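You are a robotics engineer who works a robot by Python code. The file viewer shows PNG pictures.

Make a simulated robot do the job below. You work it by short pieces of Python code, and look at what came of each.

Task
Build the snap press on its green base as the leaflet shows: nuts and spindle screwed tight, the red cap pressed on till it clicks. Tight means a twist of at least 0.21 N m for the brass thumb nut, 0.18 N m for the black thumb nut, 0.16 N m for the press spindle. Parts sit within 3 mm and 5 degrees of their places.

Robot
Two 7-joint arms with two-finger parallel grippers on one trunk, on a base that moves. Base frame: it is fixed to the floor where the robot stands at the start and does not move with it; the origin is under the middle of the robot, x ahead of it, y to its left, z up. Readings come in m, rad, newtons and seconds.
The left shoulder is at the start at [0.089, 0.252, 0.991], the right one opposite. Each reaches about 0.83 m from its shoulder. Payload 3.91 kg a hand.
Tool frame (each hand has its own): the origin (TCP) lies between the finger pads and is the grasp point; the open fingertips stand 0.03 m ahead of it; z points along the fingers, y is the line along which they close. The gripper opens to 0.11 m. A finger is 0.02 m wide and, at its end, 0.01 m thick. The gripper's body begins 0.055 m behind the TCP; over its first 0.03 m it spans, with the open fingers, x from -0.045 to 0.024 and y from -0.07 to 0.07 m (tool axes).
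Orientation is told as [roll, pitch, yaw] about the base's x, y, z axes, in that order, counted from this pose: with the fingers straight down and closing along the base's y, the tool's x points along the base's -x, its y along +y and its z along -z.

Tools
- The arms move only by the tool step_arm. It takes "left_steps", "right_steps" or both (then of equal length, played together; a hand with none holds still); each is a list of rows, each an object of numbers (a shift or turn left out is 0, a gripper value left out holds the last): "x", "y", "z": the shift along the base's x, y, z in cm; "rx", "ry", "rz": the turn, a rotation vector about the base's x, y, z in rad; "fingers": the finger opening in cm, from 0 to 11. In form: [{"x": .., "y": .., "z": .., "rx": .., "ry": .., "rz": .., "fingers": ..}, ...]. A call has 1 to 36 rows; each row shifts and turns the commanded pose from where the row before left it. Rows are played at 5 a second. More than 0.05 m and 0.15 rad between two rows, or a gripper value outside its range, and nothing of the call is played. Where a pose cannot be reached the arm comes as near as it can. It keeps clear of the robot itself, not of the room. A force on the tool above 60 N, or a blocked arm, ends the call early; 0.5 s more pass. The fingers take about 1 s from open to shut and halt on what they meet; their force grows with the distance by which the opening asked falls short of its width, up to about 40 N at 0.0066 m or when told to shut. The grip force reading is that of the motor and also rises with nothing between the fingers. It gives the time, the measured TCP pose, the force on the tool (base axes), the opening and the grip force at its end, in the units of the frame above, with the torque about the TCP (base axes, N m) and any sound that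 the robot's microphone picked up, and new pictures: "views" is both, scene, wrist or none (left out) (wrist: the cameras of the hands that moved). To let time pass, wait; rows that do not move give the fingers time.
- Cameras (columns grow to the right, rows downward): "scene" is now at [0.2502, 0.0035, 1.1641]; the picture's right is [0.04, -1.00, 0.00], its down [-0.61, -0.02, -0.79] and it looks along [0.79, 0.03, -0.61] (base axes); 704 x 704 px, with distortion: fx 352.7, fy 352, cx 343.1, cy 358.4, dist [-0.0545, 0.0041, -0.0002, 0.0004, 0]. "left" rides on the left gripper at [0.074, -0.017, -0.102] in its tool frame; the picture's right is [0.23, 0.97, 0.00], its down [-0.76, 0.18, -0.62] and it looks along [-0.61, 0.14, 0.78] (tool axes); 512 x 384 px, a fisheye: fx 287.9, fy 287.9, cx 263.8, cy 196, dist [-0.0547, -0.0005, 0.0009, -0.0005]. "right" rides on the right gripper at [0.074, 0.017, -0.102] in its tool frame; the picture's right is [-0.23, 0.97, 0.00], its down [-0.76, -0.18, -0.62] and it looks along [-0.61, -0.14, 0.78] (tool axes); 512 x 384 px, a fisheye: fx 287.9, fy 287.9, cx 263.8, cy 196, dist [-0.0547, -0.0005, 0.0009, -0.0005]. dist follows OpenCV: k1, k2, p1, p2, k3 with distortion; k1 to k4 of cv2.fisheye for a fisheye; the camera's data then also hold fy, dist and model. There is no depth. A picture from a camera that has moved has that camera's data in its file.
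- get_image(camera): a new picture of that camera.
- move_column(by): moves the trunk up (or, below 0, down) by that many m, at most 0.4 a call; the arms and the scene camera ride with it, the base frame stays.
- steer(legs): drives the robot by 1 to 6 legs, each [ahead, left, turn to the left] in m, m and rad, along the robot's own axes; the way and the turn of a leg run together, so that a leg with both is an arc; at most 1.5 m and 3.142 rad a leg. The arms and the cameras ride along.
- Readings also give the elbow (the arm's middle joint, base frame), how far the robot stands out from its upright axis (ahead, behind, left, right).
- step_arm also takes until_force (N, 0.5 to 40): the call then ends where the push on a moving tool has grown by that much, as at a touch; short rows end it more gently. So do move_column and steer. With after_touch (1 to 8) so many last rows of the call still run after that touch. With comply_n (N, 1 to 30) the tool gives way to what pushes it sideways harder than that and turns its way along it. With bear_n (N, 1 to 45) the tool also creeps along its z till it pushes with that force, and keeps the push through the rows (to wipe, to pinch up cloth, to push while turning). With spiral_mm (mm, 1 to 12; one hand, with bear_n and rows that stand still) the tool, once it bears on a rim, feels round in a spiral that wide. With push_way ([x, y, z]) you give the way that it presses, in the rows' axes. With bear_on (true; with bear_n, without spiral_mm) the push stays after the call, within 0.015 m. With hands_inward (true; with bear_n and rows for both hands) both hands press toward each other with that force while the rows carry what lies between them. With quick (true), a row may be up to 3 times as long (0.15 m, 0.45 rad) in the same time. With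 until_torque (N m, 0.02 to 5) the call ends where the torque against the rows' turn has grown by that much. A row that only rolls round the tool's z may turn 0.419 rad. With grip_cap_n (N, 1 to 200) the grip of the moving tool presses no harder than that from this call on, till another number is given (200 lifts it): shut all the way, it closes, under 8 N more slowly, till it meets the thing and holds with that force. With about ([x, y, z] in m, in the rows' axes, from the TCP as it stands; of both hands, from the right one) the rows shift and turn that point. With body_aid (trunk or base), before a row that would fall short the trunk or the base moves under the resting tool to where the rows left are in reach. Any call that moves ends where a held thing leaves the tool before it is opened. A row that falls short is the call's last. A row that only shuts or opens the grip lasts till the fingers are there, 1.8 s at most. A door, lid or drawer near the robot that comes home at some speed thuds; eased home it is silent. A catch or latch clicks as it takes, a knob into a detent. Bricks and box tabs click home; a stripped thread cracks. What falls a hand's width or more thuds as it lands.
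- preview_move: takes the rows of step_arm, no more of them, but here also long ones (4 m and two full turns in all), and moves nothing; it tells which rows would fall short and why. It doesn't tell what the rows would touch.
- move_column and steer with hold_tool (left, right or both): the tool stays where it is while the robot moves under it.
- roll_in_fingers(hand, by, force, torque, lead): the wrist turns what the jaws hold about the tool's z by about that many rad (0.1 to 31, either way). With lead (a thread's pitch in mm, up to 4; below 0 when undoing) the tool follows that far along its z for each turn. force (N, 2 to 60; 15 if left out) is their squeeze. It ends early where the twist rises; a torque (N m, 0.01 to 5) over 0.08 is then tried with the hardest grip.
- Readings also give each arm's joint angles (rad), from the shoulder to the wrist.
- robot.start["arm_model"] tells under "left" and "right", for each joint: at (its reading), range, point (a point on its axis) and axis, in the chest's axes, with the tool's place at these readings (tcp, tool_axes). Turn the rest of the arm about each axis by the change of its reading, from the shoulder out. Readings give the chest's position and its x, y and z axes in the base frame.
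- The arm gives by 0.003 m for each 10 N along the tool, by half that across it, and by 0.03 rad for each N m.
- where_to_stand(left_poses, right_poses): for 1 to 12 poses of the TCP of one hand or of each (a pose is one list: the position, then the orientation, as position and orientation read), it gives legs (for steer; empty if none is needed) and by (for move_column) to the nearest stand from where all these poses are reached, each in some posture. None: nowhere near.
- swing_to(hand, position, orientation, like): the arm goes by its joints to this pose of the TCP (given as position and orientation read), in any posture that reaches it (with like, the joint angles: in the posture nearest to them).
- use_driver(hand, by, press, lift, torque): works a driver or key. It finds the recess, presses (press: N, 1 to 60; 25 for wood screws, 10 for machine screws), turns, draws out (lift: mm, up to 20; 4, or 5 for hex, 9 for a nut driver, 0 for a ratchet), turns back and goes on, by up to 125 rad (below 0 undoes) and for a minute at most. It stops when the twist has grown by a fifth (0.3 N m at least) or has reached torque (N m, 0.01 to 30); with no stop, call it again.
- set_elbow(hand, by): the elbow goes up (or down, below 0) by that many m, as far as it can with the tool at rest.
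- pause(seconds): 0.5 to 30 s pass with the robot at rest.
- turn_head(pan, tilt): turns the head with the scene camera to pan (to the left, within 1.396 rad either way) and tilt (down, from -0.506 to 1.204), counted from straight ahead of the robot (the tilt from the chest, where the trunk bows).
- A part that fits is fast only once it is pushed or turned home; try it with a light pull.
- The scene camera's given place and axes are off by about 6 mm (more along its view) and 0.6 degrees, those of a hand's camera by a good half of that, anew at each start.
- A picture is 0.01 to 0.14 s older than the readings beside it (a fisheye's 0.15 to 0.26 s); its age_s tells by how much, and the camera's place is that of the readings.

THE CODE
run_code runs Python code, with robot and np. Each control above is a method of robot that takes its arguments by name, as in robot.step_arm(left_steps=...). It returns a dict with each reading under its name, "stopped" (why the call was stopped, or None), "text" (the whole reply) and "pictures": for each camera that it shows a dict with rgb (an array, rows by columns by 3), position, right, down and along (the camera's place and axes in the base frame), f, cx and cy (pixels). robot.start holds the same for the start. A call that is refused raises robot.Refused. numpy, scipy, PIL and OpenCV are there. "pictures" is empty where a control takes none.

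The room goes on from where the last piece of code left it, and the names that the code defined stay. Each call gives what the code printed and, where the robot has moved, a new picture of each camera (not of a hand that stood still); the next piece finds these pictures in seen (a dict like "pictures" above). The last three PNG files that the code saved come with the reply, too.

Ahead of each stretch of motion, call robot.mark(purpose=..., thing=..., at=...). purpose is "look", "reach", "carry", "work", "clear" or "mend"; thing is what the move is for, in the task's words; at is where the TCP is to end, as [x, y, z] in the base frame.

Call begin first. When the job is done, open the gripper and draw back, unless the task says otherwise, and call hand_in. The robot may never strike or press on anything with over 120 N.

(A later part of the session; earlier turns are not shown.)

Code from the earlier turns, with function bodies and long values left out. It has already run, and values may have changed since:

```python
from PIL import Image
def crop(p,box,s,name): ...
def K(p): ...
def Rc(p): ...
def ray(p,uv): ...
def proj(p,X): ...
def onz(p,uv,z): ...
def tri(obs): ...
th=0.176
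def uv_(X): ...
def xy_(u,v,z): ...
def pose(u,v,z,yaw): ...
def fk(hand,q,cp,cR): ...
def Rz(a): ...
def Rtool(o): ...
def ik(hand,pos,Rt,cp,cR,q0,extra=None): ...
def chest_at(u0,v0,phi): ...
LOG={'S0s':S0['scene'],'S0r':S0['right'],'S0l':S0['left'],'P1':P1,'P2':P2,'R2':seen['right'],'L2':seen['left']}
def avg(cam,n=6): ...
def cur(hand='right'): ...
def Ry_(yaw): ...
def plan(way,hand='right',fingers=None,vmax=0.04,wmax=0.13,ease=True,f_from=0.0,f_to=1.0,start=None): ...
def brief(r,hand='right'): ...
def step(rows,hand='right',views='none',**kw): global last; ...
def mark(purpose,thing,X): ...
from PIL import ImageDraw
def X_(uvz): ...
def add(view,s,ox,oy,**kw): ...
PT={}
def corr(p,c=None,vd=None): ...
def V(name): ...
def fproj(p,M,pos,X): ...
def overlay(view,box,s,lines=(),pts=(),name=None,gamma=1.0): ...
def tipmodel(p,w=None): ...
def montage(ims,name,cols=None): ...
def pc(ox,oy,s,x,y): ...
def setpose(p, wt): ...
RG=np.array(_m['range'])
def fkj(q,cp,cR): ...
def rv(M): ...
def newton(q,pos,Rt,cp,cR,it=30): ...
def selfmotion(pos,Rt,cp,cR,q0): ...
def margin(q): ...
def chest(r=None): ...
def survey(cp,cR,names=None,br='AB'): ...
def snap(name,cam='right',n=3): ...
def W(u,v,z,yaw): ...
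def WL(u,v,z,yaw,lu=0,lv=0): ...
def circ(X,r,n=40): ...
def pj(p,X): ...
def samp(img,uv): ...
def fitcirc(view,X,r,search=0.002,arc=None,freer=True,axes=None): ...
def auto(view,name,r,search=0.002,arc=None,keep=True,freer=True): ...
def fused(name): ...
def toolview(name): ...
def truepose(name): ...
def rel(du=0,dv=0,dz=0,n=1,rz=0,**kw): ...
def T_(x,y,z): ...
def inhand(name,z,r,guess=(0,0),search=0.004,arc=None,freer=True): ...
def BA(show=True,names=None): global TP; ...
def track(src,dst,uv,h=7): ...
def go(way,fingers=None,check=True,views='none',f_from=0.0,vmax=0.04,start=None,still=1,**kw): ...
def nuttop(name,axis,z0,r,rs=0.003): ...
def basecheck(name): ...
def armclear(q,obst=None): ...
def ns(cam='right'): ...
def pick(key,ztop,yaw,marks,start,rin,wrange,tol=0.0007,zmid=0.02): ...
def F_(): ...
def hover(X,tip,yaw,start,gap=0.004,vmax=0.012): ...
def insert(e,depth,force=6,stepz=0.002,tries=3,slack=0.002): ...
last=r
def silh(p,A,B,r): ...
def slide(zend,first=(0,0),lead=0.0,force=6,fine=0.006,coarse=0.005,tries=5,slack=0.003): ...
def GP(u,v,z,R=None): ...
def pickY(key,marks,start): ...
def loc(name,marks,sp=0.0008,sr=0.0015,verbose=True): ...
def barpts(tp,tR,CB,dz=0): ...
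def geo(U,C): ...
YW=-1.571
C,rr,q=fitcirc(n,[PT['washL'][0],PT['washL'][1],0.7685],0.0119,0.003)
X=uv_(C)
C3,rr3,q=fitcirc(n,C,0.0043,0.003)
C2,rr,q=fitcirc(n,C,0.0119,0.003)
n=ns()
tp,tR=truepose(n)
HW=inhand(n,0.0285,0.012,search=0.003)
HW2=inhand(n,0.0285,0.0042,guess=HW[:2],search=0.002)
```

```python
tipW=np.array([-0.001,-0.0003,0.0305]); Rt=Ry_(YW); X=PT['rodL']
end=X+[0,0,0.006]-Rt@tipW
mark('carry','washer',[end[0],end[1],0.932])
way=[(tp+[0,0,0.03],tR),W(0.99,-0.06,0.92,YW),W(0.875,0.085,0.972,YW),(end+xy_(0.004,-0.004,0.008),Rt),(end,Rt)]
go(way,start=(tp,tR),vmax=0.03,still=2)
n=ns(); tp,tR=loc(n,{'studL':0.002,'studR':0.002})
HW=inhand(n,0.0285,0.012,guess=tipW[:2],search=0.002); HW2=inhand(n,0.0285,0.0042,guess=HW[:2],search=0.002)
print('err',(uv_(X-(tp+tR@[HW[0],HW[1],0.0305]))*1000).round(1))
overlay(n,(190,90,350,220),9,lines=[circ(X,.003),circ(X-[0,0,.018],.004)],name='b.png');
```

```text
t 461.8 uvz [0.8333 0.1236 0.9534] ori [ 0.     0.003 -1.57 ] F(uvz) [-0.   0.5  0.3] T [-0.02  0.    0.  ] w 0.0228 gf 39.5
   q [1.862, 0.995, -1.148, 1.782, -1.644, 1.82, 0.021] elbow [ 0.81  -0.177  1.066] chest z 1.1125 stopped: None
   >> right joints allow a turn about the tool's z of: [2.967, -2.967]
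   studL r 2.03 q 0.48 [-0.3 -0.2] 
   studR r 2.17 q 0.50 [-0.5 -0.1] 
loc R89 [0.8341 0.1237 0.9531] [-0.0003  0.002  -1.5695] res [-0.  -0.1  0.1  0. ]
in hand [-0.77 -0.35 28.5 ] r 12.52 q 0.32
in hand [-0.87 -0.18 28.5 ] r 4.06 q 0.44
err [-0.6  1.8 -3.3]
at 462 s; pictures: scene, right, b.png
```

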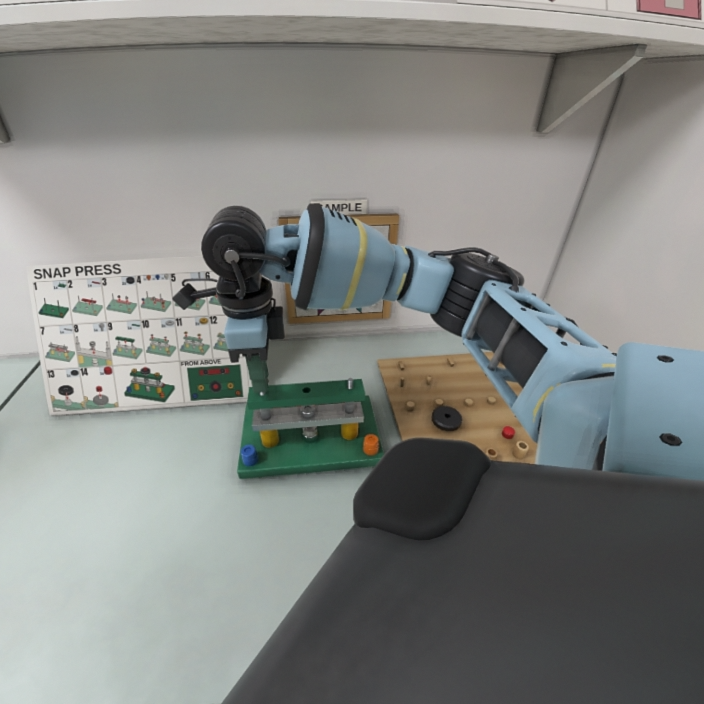

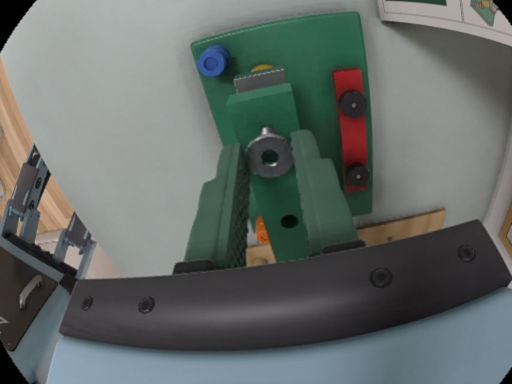

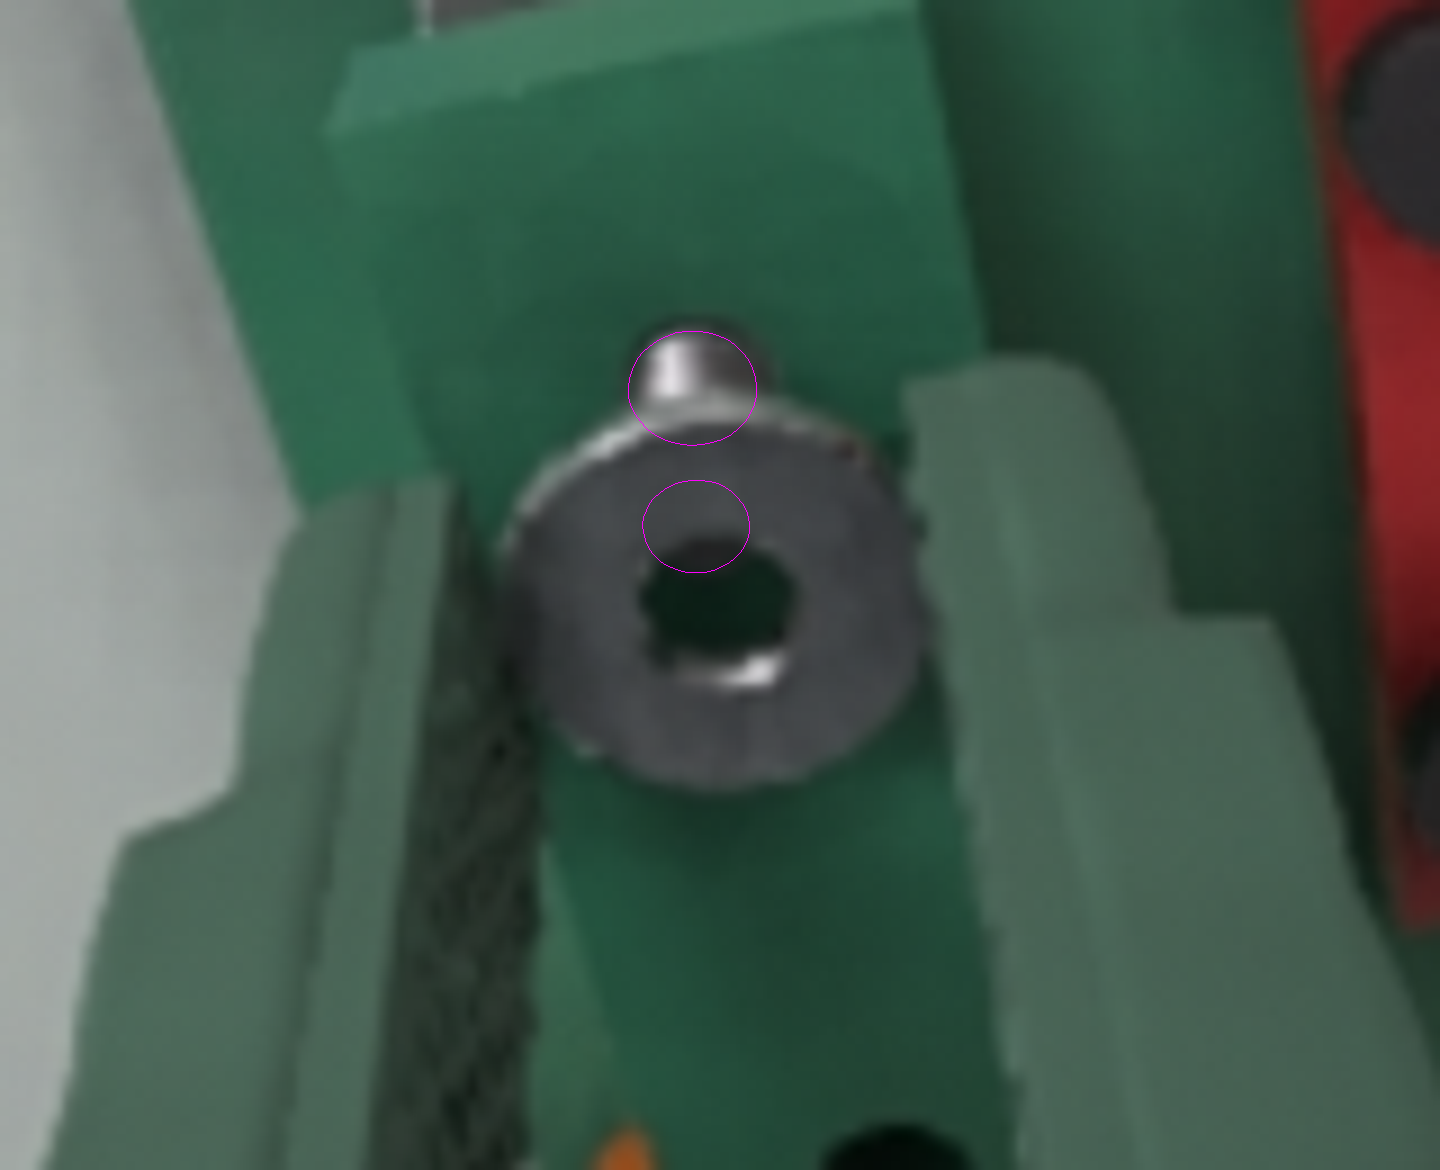

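```python
r=step(rel(-0.0005,0.0018,0)+[dict()]+rel(dz=-0.009,n=6)+rel(dz=-0.009,n=3)+rel(dz=-0.004,n=3),until_force=3)
n=ns(); tp,tR=loc(n,{'studL':0.002,'studR':0.002})
overlay(n,(190,90,350,220),9,lines=[circ(X,.003)],name='b.png');
```

```text
t 464.1 uvz [0.8337 0.1267 0.9497] ori [-0.002  0.003 -1.57 ] F(uvz) [-0.6 -0.2  0.4] T [-0.04 -0.    0.  ] w 0.0228 gf 40.2
   q [1.855, 0.986, -1.152, 1.772, -1.653, 1.813, 0.019] elbow [ 0.81  -0.174  1.07 ] chest z 1.1125 stopped: stopped in row 9 (right hand): the force on the tool changed by as much as was asked; the commanded pose now lies on the row's line, as far along as the tool got
   >> right joints allow a turn about the tool's z of: [2.967, -2.967]
   >> stopped in row 9 (right hand): the force on the tool changed by as much as was asked; the commanded pose now lies on the row's line, as far along as the tool got
   studL r 1.86 q 0.49 [0.6 0.6] 
   studR r 2.19 q 0.50 [-0.   0.4] 
loc R90 [0.8343 0.1262 0.9488] [-0.0013  0.0028 -1.5695] res [-0.3  0.2  0.3 -0.1]
at 464 s; pictures: scene, right, b.png
```

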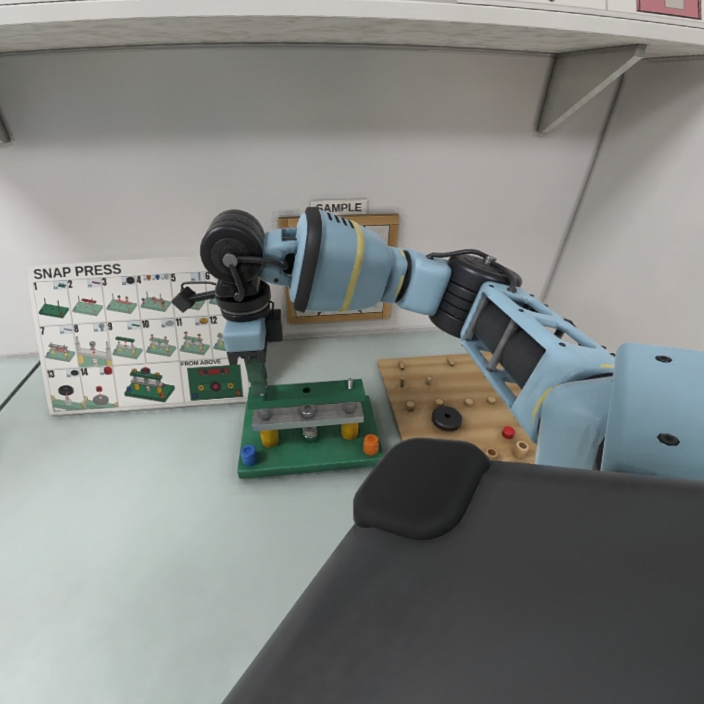

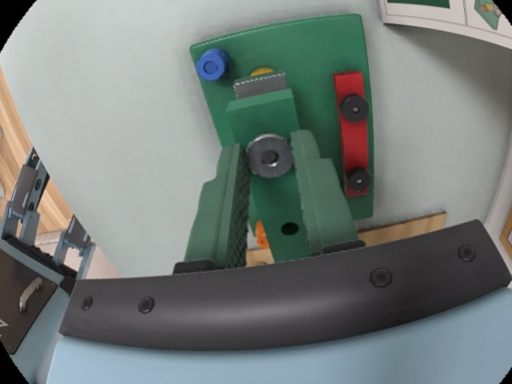

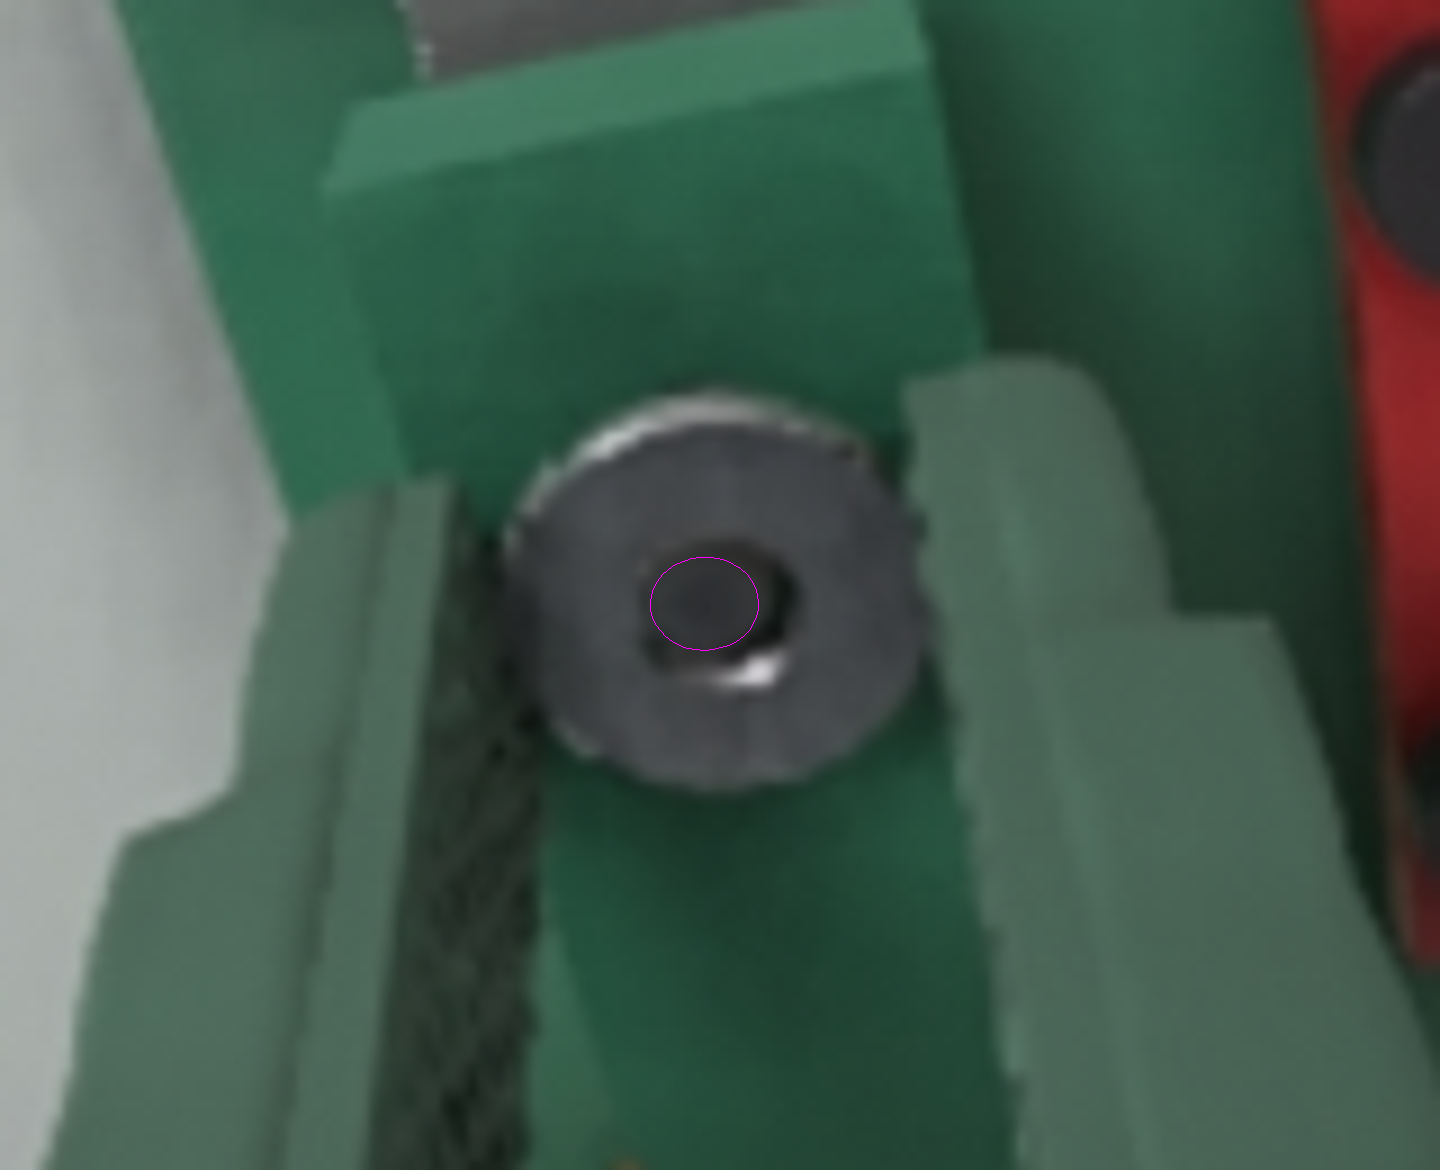

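```python
e=uv_(X-(tp+tR@[-0.00085,-0.00025,0.0305])); print(e)
r=step(rel(e[0],e[1],0)+[dict()]+rel(dz=-0.004,n=3)+rel(dz=-0.011,n=4)+rel(dz=-0.005,n=4),until_force=4)
n=ns(); tp,tR=loc(n,{'studL':0.002,'studR':0.002})
overlay(n,(190,90,350,220),9,lines=[circ(X,.003)],name='b.png');
```

```text
[-0.0008 -0.0006  0.001 ]
t 467.4 uvz [0.834  0.1262 0.9321] ori [ 0.     0.003 -1.57 ] F(uvz) [-0.   0.9  0.4] T [-0.03  0.01 -0.04] w 0.0228 gf 40.1
   q [1.822, 0.991, -1.161, 1.78, -1.676, 1.78, 0.016] elbow [ 0.81  -0.176  1.061] chest z 1.1125 stopped: stopped in row 13 (right hand): the force on the tool changed by as much as was asked; the commanded pose now lies on the row's line, as far along as the tool got
   >> right joints allow a turn about the tool's z of: [2.967, -2.967]
   >> stopped in row 13 (right hand): the force on the tool changed by as much as was asked; the commanded pose now lies on the row's line, as far along as the tool got
   studL r 1.99 q 0.50 [0.2 0.4] 
   studR r 2.10 q 0.50 [-0.2  0.2] 
loc R91 [0.8338 0.1259 0.9317] [-0.0002  0.0025 -1.5706] res [-0.2  0.2  0.2 -0.1]
at 467 s; pictures: scene, right, b.png
```

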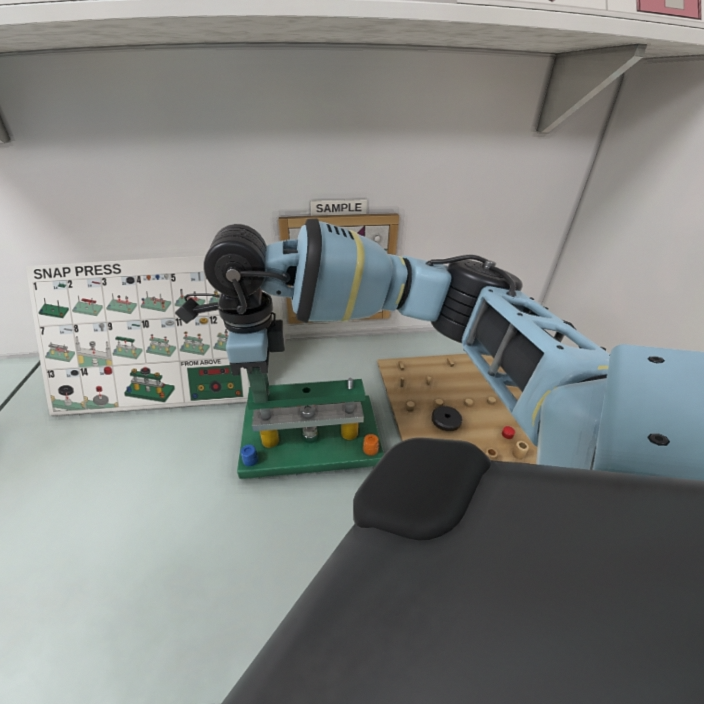

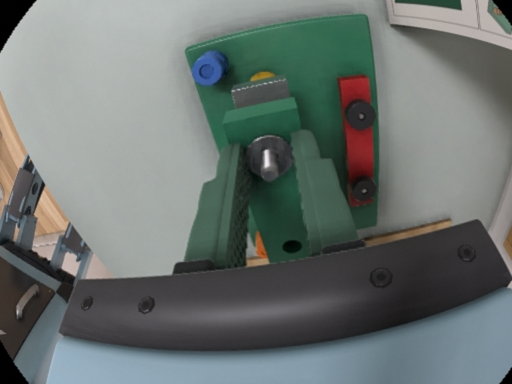

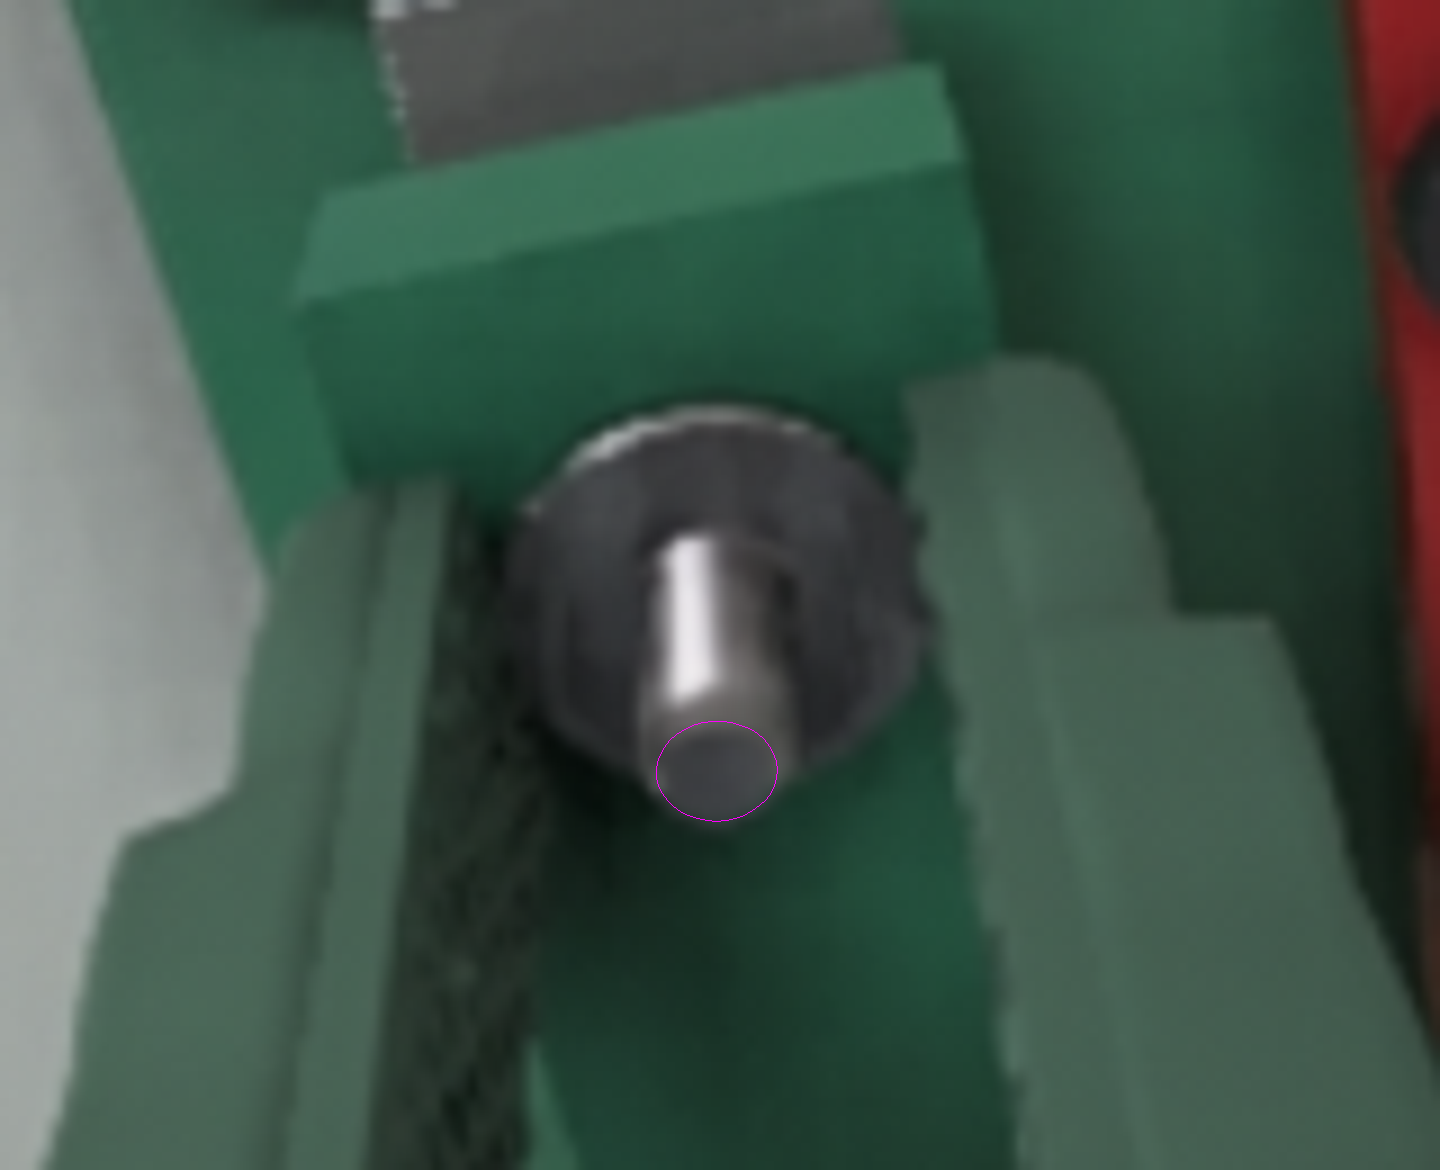

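```python
print(RG.round(3)); print(last['text'])
cp,cR=chest(); print(uv_(cp),cR.round(3))
```

```text
[[-1.152  2.967]
 [-0.401  2.566]
 [-2.566  2.566]
 [ 0.035  2.513]
 [-2.862  2.862]
 [-2.007  2.007]
 [-3.002  3.002]]
clock: 467.4
left_position: [0.3312, 0.4328, 1.1941]
left_orientation: [-0.002, -0.003, 1.015]
left_force: [0.5, -0.3, -1.0]
left_wrist_torque: [-0.01, -0.01, -0.02]
left_width: 0.1102
left_gripper_force: 0.0
left_joint angles: [2.536, 0.59, -1.248, 1.791, 2.108, -2.005, 1.386]
left_elbow: [0.0656, 0.5097, 1.2386]
right_position: [0.799, 0.2703, 0.9321]
right_orientation: [0.0, 0.003, -1.394]
right_force: [-0.2, 0.9, 0.4]
right_wrist_torque: [-0.03, 0.0, -0.04]
right_width: 0.0228
right_gripper_force: 40.1
right_joint angles: [1.822, 0.991, -1.161, 1.78, -1.676, 1.78, 0.016]
right_elbow: [0.8281, -0.0318, 1.0608]
right joints allow a turn about the tool's z of: [2.967, -2.967]
trunk travel left (down, up): [-0.367, 0.147]
robot x, y, heading: [0.2442, 0.0103, 1.017]
stands out: [0.605, 0.302, 0.486, 0.592]
chest position: [0.2735, 0.0551, 1.1125]
chest axes: [[0.4585, 0.7392, -0.4934], [-0.8498, 0.5271, 0.0], [0.26, 0.4193, 0.8698]]
head pan, tilt: [-0.949, 0.66]
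stopped in row 13 (right hand): the force on the tool changed by as much as was asked; the commanded pose now lies on the row's line, as far along as the tool got
[0.2789 0.0064 1.1125] [[ 0.458 -0.85   0.26 ]
 [ 0.739  0.527  0.419]
 [-0.493  0.     0.87 ]]
at 467 s; pictures: none, as the robot has not moved
```

```python
import time
b0=np.array([0.2442,0.0103]); h0=1.017
cb=Rz(-h0)@(cp-np.r_[b0,0]); cRb=Rz(-h0)@cR
def chest_at(u0,v0,phi,dz=0):
    h=phi+th; return xy_(u0,v0,dz)+Rz(h)@cb,Rz(h)@cRb
poses={'washR':(1.036,-0.5226,0.798,-1.571),'washRup':(1.036,-0.5226,0.85,-1.571),'brassR':(0.7724,-0.5186,0.80,-1.571),'spin':(0.7694,-0.4039,0.83,-1.571),'spinUp':(0.7694,-0.4039,0.90,-1.571),'rodL':(0.833,0.125,0.935,-1.571),'rodR':(0.833,-0.015,0.96,-1.571),'top':(0.833,0.055,1.0,-1.571)}
qs=np.array([1.45,1.6,-1.3,1.3,-1.5,1.3,-1.0])
def survey(u0,v0,phi,dz=0,keys=None):
    c,R_=chest_at(u0,v0,phi,dz); sh=uv_(fkj(qs,c,R_)[2][1]); print('stand',u0,v0,phi,'shoulder',sh.round(3))
    for k,(u,v,z,y) in poses.items():
        if keys and k not in keys: continue
        S=selfmotion(xy_(u,v,z),Ry_(y),c,R_,qs)
        S=[(q,uv_(e)) for q,e in S if margin(np.r_[(q[:6]+np.pi)%(2*np.pi)-np.pi,0])>0.05 and uv_(e)[2]>0.92]
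        if not S: print('  ',k,'NONE'); continue
        S.sort(key=lambda s:s[1][2]); 
        pick_=[S[int(i)] for i in np.linspace(0,len(S)-1,4)]
        print('  ',k,' | '.join('e(%.2f %.3f %.2f) q2 %.2f q4 %.2f q6 %.2f'%(*e,q[1],q[3],q[5]) for q,e in pick_))
survey(0.242,-0.033,0.84)
survey(0.258,-0.085,0.84)
survey(0.258,-0.075,0.95)
survey(0.258,-0.11,0.75)
```

```text
stand 0.242 -0.033 0.84 shoulder [ 0.478 -0.15   1.103]
   washR NONE
   washRup NONE
   brassR e(0.47 -0.481 1.06) q2 2.51 q4 1.62 q6 1.35 | e(0.78 -0.276 1.18) q2 2.06 q4 1.62 q6 0.87 | e(0.72 -0.337 1.23) q2 2.07 q4 1.62 q6 0.58 | e(0.67 -0.384 1.25) q2 2.13 q4 1.62 q6 0.49
   spin e(0.47 -0.482 1.07) q2 2.51 q4 2.00 q6 1.43 | e(0.56 -0.442 1.24) q2 2.36 q4 2.00 q6 0.73 | e(0.63 -0.373 1.30) q2 2.31 q4 2.00 q6 0.39 | e(0.68 -0.325 1.30) q2 2.31 q4 2.00 q6 0.30
   spinUp e(0.47 -0.483 1.13) q2 2.52 q4 2.04 q6 1.45 | e(0.56 -0.398 1.31) q2 2.50 q4 2.04 q6 0.71 | e(0.69 -0.248 1.34) q2 2.51 q4 2.04 q6 0.52 | e(0.65 -0.295 1.35) q2 2.50 q4 2.04 q6 0.46
   rodL e(0.80 -0.162 1.02) q2 0.90 q4 1.78 q6 1.96 | e(0.81 -0.181 1.09) q2 1.02 q4 1.78 q6 1.68 | e(0.81 -0.181 1.16) q2 1.00 q4 1.78 q6 1.45 | e(0.78 -0.158 1.24) q2 0.83 q4 1.78 q6 1.16
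   rodR e(0.77 -0.296 1.04) q2 1.29 q4 2.05 q6 1.95 | e(0.77 -0.311 1.09) q2 1.42 q4 2.05 q6 1.76 | e(0.77 -0.315 1.12) q2 1.44 q4 2.05 q6 1.67 | e(0.76 -0.316 1.15) q2 1.40 q4 2.06 q6 1.57
   top e(0.80 -0.231 1.08) q2 1.16 q4 1.91 q6 1.94 | e(0.80 -0.243 1.12) q2 1.21 q4 1.91 q6 1.80 | e(0.79 -0.249 1.16) q2 1.20 q4 1.91 q6 1.65 | e(0.78 -0.248 1.21) q2 1.11 q4 1.91 q6 1.47
stand 0.258 -0.085 0.84 shoulder [ 0.494 -0.202  1.103]
   washR e(0.77 -0.375 1.02) q2 1.21 q4 0.36 q6 1.56 | e(0.79 -0.345 1.04) q2 1.14 q4 0.36 q6 1.44 | e(0.77 -0.390 1.05) q2 1.46 q4 0.36 q6 1.31 | e(0.77 -0.381 1.07) q2 1.44 q4 0.36 q6 1.23
   washRup e(0.75 -0.416 1.08) q2 1.64 q4 0.53 q6 1.42 | e(0.75 -0.412 1.10) q2 1.61 q4 0.53 q6 1.35 | e(0.80 -0.338 1.11) q2 1.95 q4 0.53 q6 1.27 | e(0.78 -0.371 1.12) q2 1.83 q4 0.53 q6 1.20
   brassR e(0.83 -0.234 1.10) q2 2.29 q4 1.84 q6 1.23 | e(0.56 -0.510 1.21) q2 2.36 q4 1.84 q6 0.73 | e(0.73 -0.375 1.26) q2 2.16 q4 1.84 q6 0.43 | e(0.69 -0.418 1.27) q2 2.19 q4 1.84 q6 0.35
   spin e(0.49 -0.532 1.05) q2 2.51 q4 2.17 q6 1.48 | e(0.61 -0.461 1.28) q2 2.34 q4 2.17 q6 0.55 | e(0.73 -0.317 1.31) q2 2.38 q4 2.17 q6 0.24 | e(0.70 -0.354 1.32) q2 2.36 q4 2.17 q6 0.18
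   spinUp e(0.49 -0.534 1.07) q2 2.51 q4 2.21 q6 1.66 | e(0.49 -0.534 1.14) q2 2.50 q4 2.21 q6 1.41 | e(0.51 -0.518 1.21) q2 2.50 q4 2.21 q6 1.16 | e(0.54 -0.474 1.29) q2 2.51 q4 2.21 q6 0.83
   rodL e(0.82 -0.164 1.02) q2 0.77 q4 1.68 q6 1.95 | e(0.83 -0.183 1.10) q2 0.87 q4 1.68 q6 1.65 | e(0.82 -0.179 1.17) q2 0.83 q4 1.68 q6 1.39 | e(0.79 -0.154 1.25) q2 0.66 q4 1.68 q6 1.11
   rodR e(0.81 -0.301 1.04) q2 1.17 q4 2.03 q6 1.95 | e(0.81 -0.318 1.10) q2 1.28 q4 2.03 q6 1.75 | e(0.80 -0.322 1.14) q2 1.28 q4 2.03 q6 1.61 | e(0.79 -0.318 1.19) q2 1.19 q4 2.03 q6 1.42
   top e(0.83 -0.234 1.08) q2 1.01 q4 1.85 q6 1.93 | e(0.82 -0.248 1.13) q2 1.06 q4 1.85 q6 1.75 | e(0.81 -0.253 1.19) q2 1.04 q4 1.85 q6 1.56 | e(0.79 -0.245 1.25) q2 0.91 q4 1.85 q6 1.34
stand 0.258 -0.075 0.95 shoulder [ 0.505 -0.165  1.103]
   washR NONE
   washRup NONE
   brassR e(0.83 -0.236 1.10) q2 2.06 q4 1.75 q6 1.21 | e(0.78 -0.311 1.22) q2 2.04 q4 1.75 q6 0.69 | e(0.73 -0.362 1.25) q2 2.13 q4 1.75 q6 0.47 | e(0.68 -0.401 1.26) q2 2.22 q4 1.75 q6 0.41
   spin e(0.83 -0.155 1.19) q2 2.36 q4 2.12 q6 0.97 | e(0.76 -0.257 1.29) q2 2.32 q4 2.12 q6 0.45 | e(0.72 -0.309 1.31) q2 2.33 q4 2.12 q6 0.26 | e(0.70 -0.338 1.31) q2 2.35 q4 2.12 q6 0.22
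   spinUp e(0.83 -0.110 1.16) q2 2.47 q4 2.16 q6 1.33 | e(0.81 -0.137 1.24) q2 2.47 q4 2.16 q6 1.04 | e(0.77 -0.186 1.31) q2 2.49 q4 2.16 q6 0.74 | e(0.72 -0.236 1.34) q2 2.52 q4 2.16 q6 0.53
   rodL e(0.83 -0.165 1.02) q2 0.98 q4 1.83 q6 1.94 | e(0.84 -0.182 1.09) q2 1.09 q4 1.83 q6 1.68 | e(0.84 -0.182 1.15) q2 1.07 q4 1.83 q6 1.47 | e(0.81 -0.164 1.23) q2 0.91 q4 1.83 q6 1.19
   rodR e(0.80 -0.303 1.04) q2 1.34 q4 2.13 q6 1.93 | e(0.80 -0.317 1.09) q2 1.50 q4 2.13 q6 1.75 | e(0.80 -0.319 1.11) q2 1.52 q4 2.13 q6 1.70 | e(0.80 -0.321 1.12) q2 1.50 q4 2.13 q6 1.65
   top e(0.83 -0.234 1.08) q2 1.23 q4 1.97 q6 1.92 | e(0.83 -0.245 1.12) q2 1.28 q4 1.97 q6 1.80 | e(0.82 -0.251 1.15) q2 1.27 q4 1.97 q6 1.69 | e(0.82 -0.253 1.19) q2 1.21 q4 1.97 q6 1.55
stand 0.258 -0.11 0.75 shoulder [ 0.482 -0.247  1.103]
   washR e(0.77 -0.366 0.98) q2 0.93 q4 0.60 q6 1.68 | e(0.79 -0.334 1.02) q2 0.88 q4 0.60 q6 1.52 | e(0.75 -0.447 1.07) q2 1.46 q4 0.60 q6 1.27 | e(0.80 -0.364 1.10) q2 1.05 q4 0.60 q6 1.12
   washRup e(0.75 -0.412 0.99) q2 1.09 q4 0.70 q6 1.81 | e(0.73 -0.460 1.05) q2 1.38 q4 0.70 q6 1.58 | e(0.74 -0.462 1.09) q2 1.53 q4 0.70 q6 1.38 | e(0.78 -0.383 1.15) q2 1.10 q4 0.70 q6 1.11
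   brassR e(0.47 -0.562 0.99) q2 2.51 q4 1.94 q6 1.60 | e(0.79 -0.303 1.21) q2 2.37 q4 1.94 q6 0.76 | e(0.73 -0.393 1.27) q2 2.25 q4 1.94 q6 0.37 | e(0.69 -0.443 1.28) q2 2.21 q4 1.94 q6 0.28
   spin e(0.50 -0.527 0.92) q2 2.50 q4 2.23 q6 1.94 | e(0.59 -0.534 1.24) q2 2.22 q4 2.23 q6 0.79 | e(0.69 -0.401 1.32) q2 2.37 q4 2.23 q6 0.19 | e(0.70 -0.369 1.32) q2 2.42 q4 2.23 q6 0.14
   spinUp e(0.52 -0.558 0.99) q2 2.36 q4 2.26 q6 1.94 | e(0.52 -0.579 1.13) q2 2.31 q4 2.26 q6 1.45 | e(0.55 -0.528 1.27) q2 2.37 q4 2.26 q6 0.92 | e(0.61 -0.428 1.35) q2 2.51 q4 2.26 q6 0.48
   rodL e(0.79 -0.163 1.02) q2 0.54 q4 1.49 q6 1.95 | e(0.81 -0.182 1.11) q2 0.64 q4 1.49 q6 1.64 | e(0.80 -0.176 1.18) q2 0.59 q4 1.49 q6 1.36 | e(0.76 -0.144 1.26) q2 0.40 q4 1.49 q6 1.06
   rodR e(0.81 -0.301 1.04) q2 0.96 q4 1.89 q6 1.96 | e(0.81 -0.320 1.11) q2 1.06 q4 1.89 q6 1.69 | e(0.80 -0.321 1.18) q2 1.02 q4 1.89 q6 1.46 | e(0.78 -0.301 1.25) q2 0.86 q4 1.89 q6 1.20
   top e(0.82 -0.234 1.08) q2 0.79 q4 1.68 q6 1.93 | e(0.81 -0.250 1.15) q2 0.84 q4 1.68 q6 1.69 | e(0.80 -0.250 1.21) q2 0.79 q4 1.68 q6 1.46 | e(0.76 -0.228 1.29) q2 0.60 q4 1.68 q6 1.19
at 467 s; pictures: none, as the robot has not moved
```

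```python
print([l for l in robot.start['text'].split('\n') if 'stands' in l or 'chest' in l][:5]); print([k for k in robot.start.keys()])
def P6(u,v,z,y): 
    return list(xy_(u,v,z).round(4))+[0,0,round(y+th,4)]
r=robot.where_to_stand(right_poses=[[float(x) for x in P6(*poses[k])] for k in ('washR','washRup','rodR')]); print(r['text'])
r=robot.where_to_stand(right_poses=[[float(x) for x in P6(*poses[k])] for k in poses]); print(r['text'])
print(list(LOG.keys()))
p=robot.get_image(camera='left'); Image.fromarray(p['pictures']['left']['rgb']).resize((1024,768)).save('a.png')
```

```text
['stands out: [0.46, 0.321, 0.49, 0.484]', 'chest position: [0.074, -0.0001, 1.0034]', 'chest axes: [[0.8068, 0.0, -0.5908], [0.0, 1.0, 0.0], [0.5908, 0.0, 0.8068]]']
['stopped', 'text', 'clock', 'left_position', 'left_orientation', 'left_force', 'left_wrist_torque', 'left_width', 'left_gripper_force', 'left_joint angles', 'left_elbow', 'right_position', 'right_orientation', 'right_force', 'right_wrist_torque', 'right_width', 'right_gripper_force', 'right_joint angles', 'right_elbow', 'trunk travel left (down, up)', 'robot x, y, heading', 'stands out', 'chest position', 'chest axes', 'head pan, tilt', 'pictures', 'arm_model']
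legs: [[-0.15, -0.15, 0.0]]
by: -0.1
legs: [[-0.15, -0.15, 0.0], [0.0, 0.0, 0.262]]
by: -0.1
['S0s', 'S0r', 'S0l', 'P1', 'P2', 'R2', 'L2', 'R3', 'P3', 'P4', 'R5', 'P5', 'R6', 'P6', 'R7', 'R8', 'R9', 'P9', 'R10', 'R11', 'P11', 'R12', 'R13', 'R14', 'P14', 'R15', 'P15', 'R16', 'R17', 'R18', 'R19', 'R20', 'P20', 'R21', 'R22', 'R23', 'R24', 'R25', 'R26', 'P26', 'R27', 'P27', 'R28', 'R29', 'R30', 'R31', 'P32', 'R33', 'R34', 'R35', 'R36', 'R37', 'P38', 'R39', 'R40', 'R41', 'R42', 'R43', 'R44', 'R45', 'R46', 'R47', 'R48', 'P49', 'R50', 'R51', 'R52', 'R53', 'P54', 'R55', 'R56', 'R57', 'R58', 'P59', 'R60', 'R61', 'R62', 'R63', 'P64', 'R65', 'R66', 'R67', 'R68', 'P69', 'R70', 'R71', 'P72', 'R73', 'R74', 'R75', 'R76', 'R77', 'P78', 'R79', 'R80', 'R81', 'R82', 'R83', 'R84', 'R85', 'R86', 'R87', 'R88', 'R89', 'R90', 'R91']
at 467 s; pictures: scene, a.png
```

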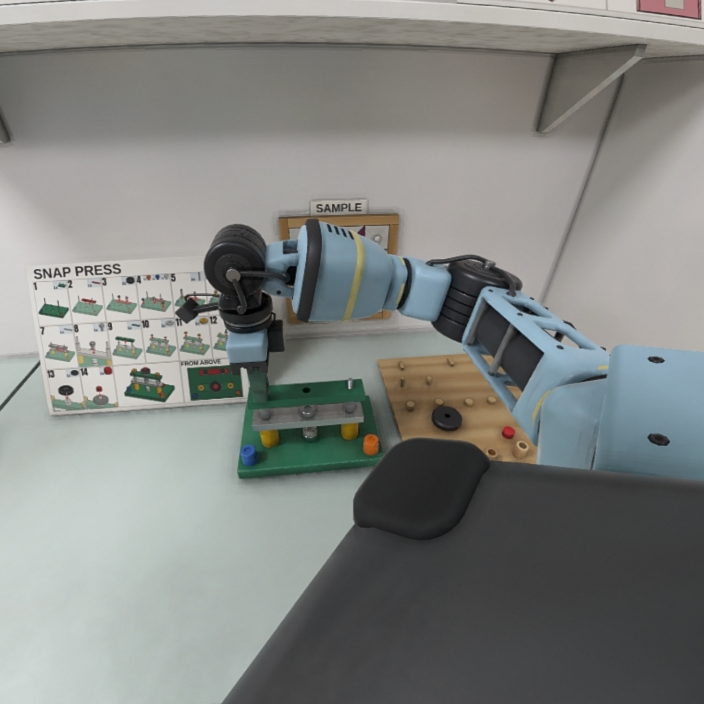

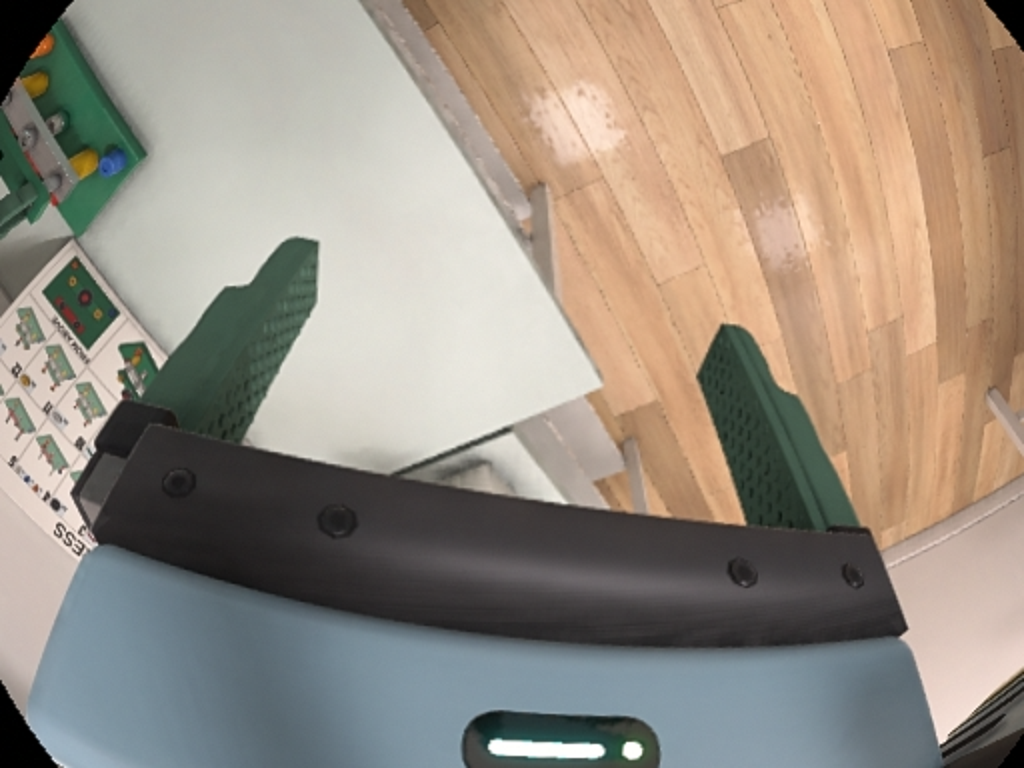

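```python
ims=[Image.fromarray(LOG[k]['rgb'].astype(np.uint8)).resize((600,int(600*LOG[k]['rgb'].shape[0]/LOG[k]['rgb'].shape[1]))) for k in ('S0s','P1','P2','S0r','S0l','R2','L2','R3','R5')]
montage(ims,'a.png',3)
```

```text
at 467 s; pictures: a.png
```

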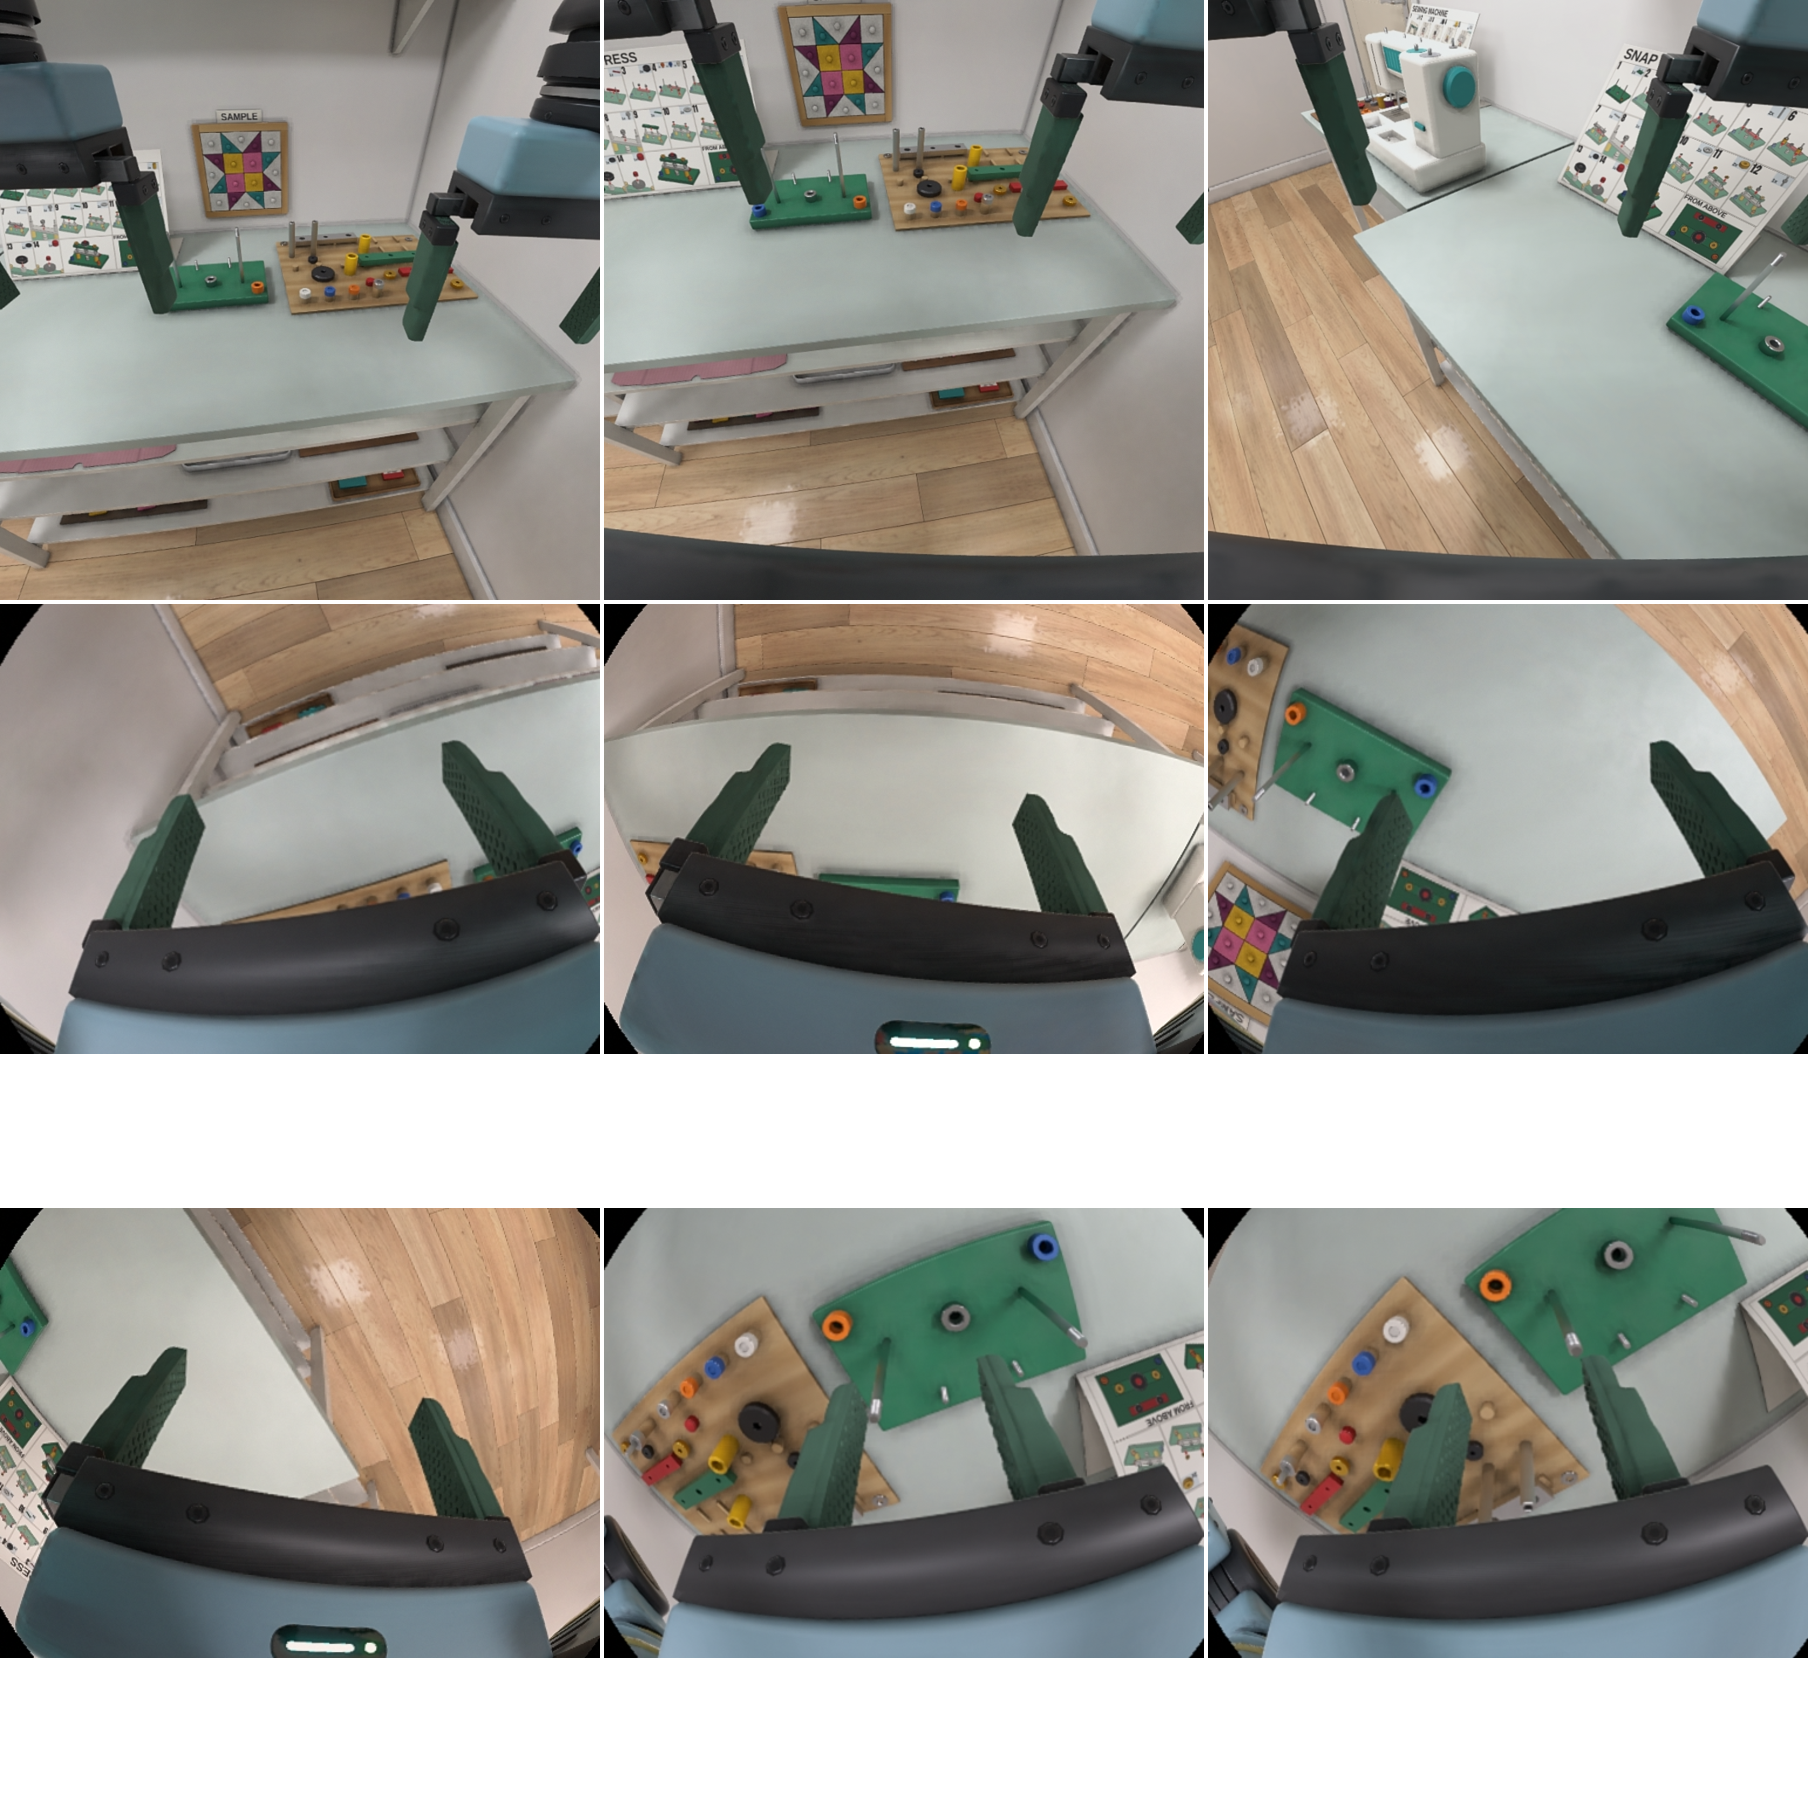

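```python
def virt(view,look,up,f=500,size=800):
    p=V(view); o=np.array(p['position']); z=np.array(look)-o; z/=np.linalg.norm(z); x=np.cross(z,up); x/=np.linalg.norm(x); y=np.cross(z,x)
    g=(np.arange(size)-size/2)/f; XX,YY=np.meshgrid(g,g); D=z+XX[...,None]*x+YY[...,None]*y
    uv=proj(p,(o+D).reshape(-1,3)).reshape(size,size,2).astype(np.float32)
    import cv2
    im=Image.fromarray(cv2.remap(p['rgb'].astype(np.uint8),uv[...,0],uv[...,1],cv2.INTER_CUBIC)); dr=ImageDraw.Draw(im)
    def px(X): d=np.array(X)-o; return np.c_[d@x/(d@z),d@y/(d@z)]*f+size/2
    return im,dr,px
ims=[]
for k in ('R83','R89','R80','R47'):
    im,dr,px=virt(k,[b0[0],b0[1],0.35],[0,0,1],f=700)
    for z in (0.0,0.25):
        dr.line([tuple(a) for a in px(circ([b0[0],b0[1],z],0.3))],fill=(255,0,255) if z else (0,255,0))
    ims.append(im)
montage(ims,'a.png',2)
```

```text
at 467 s; pictures: a.png
```

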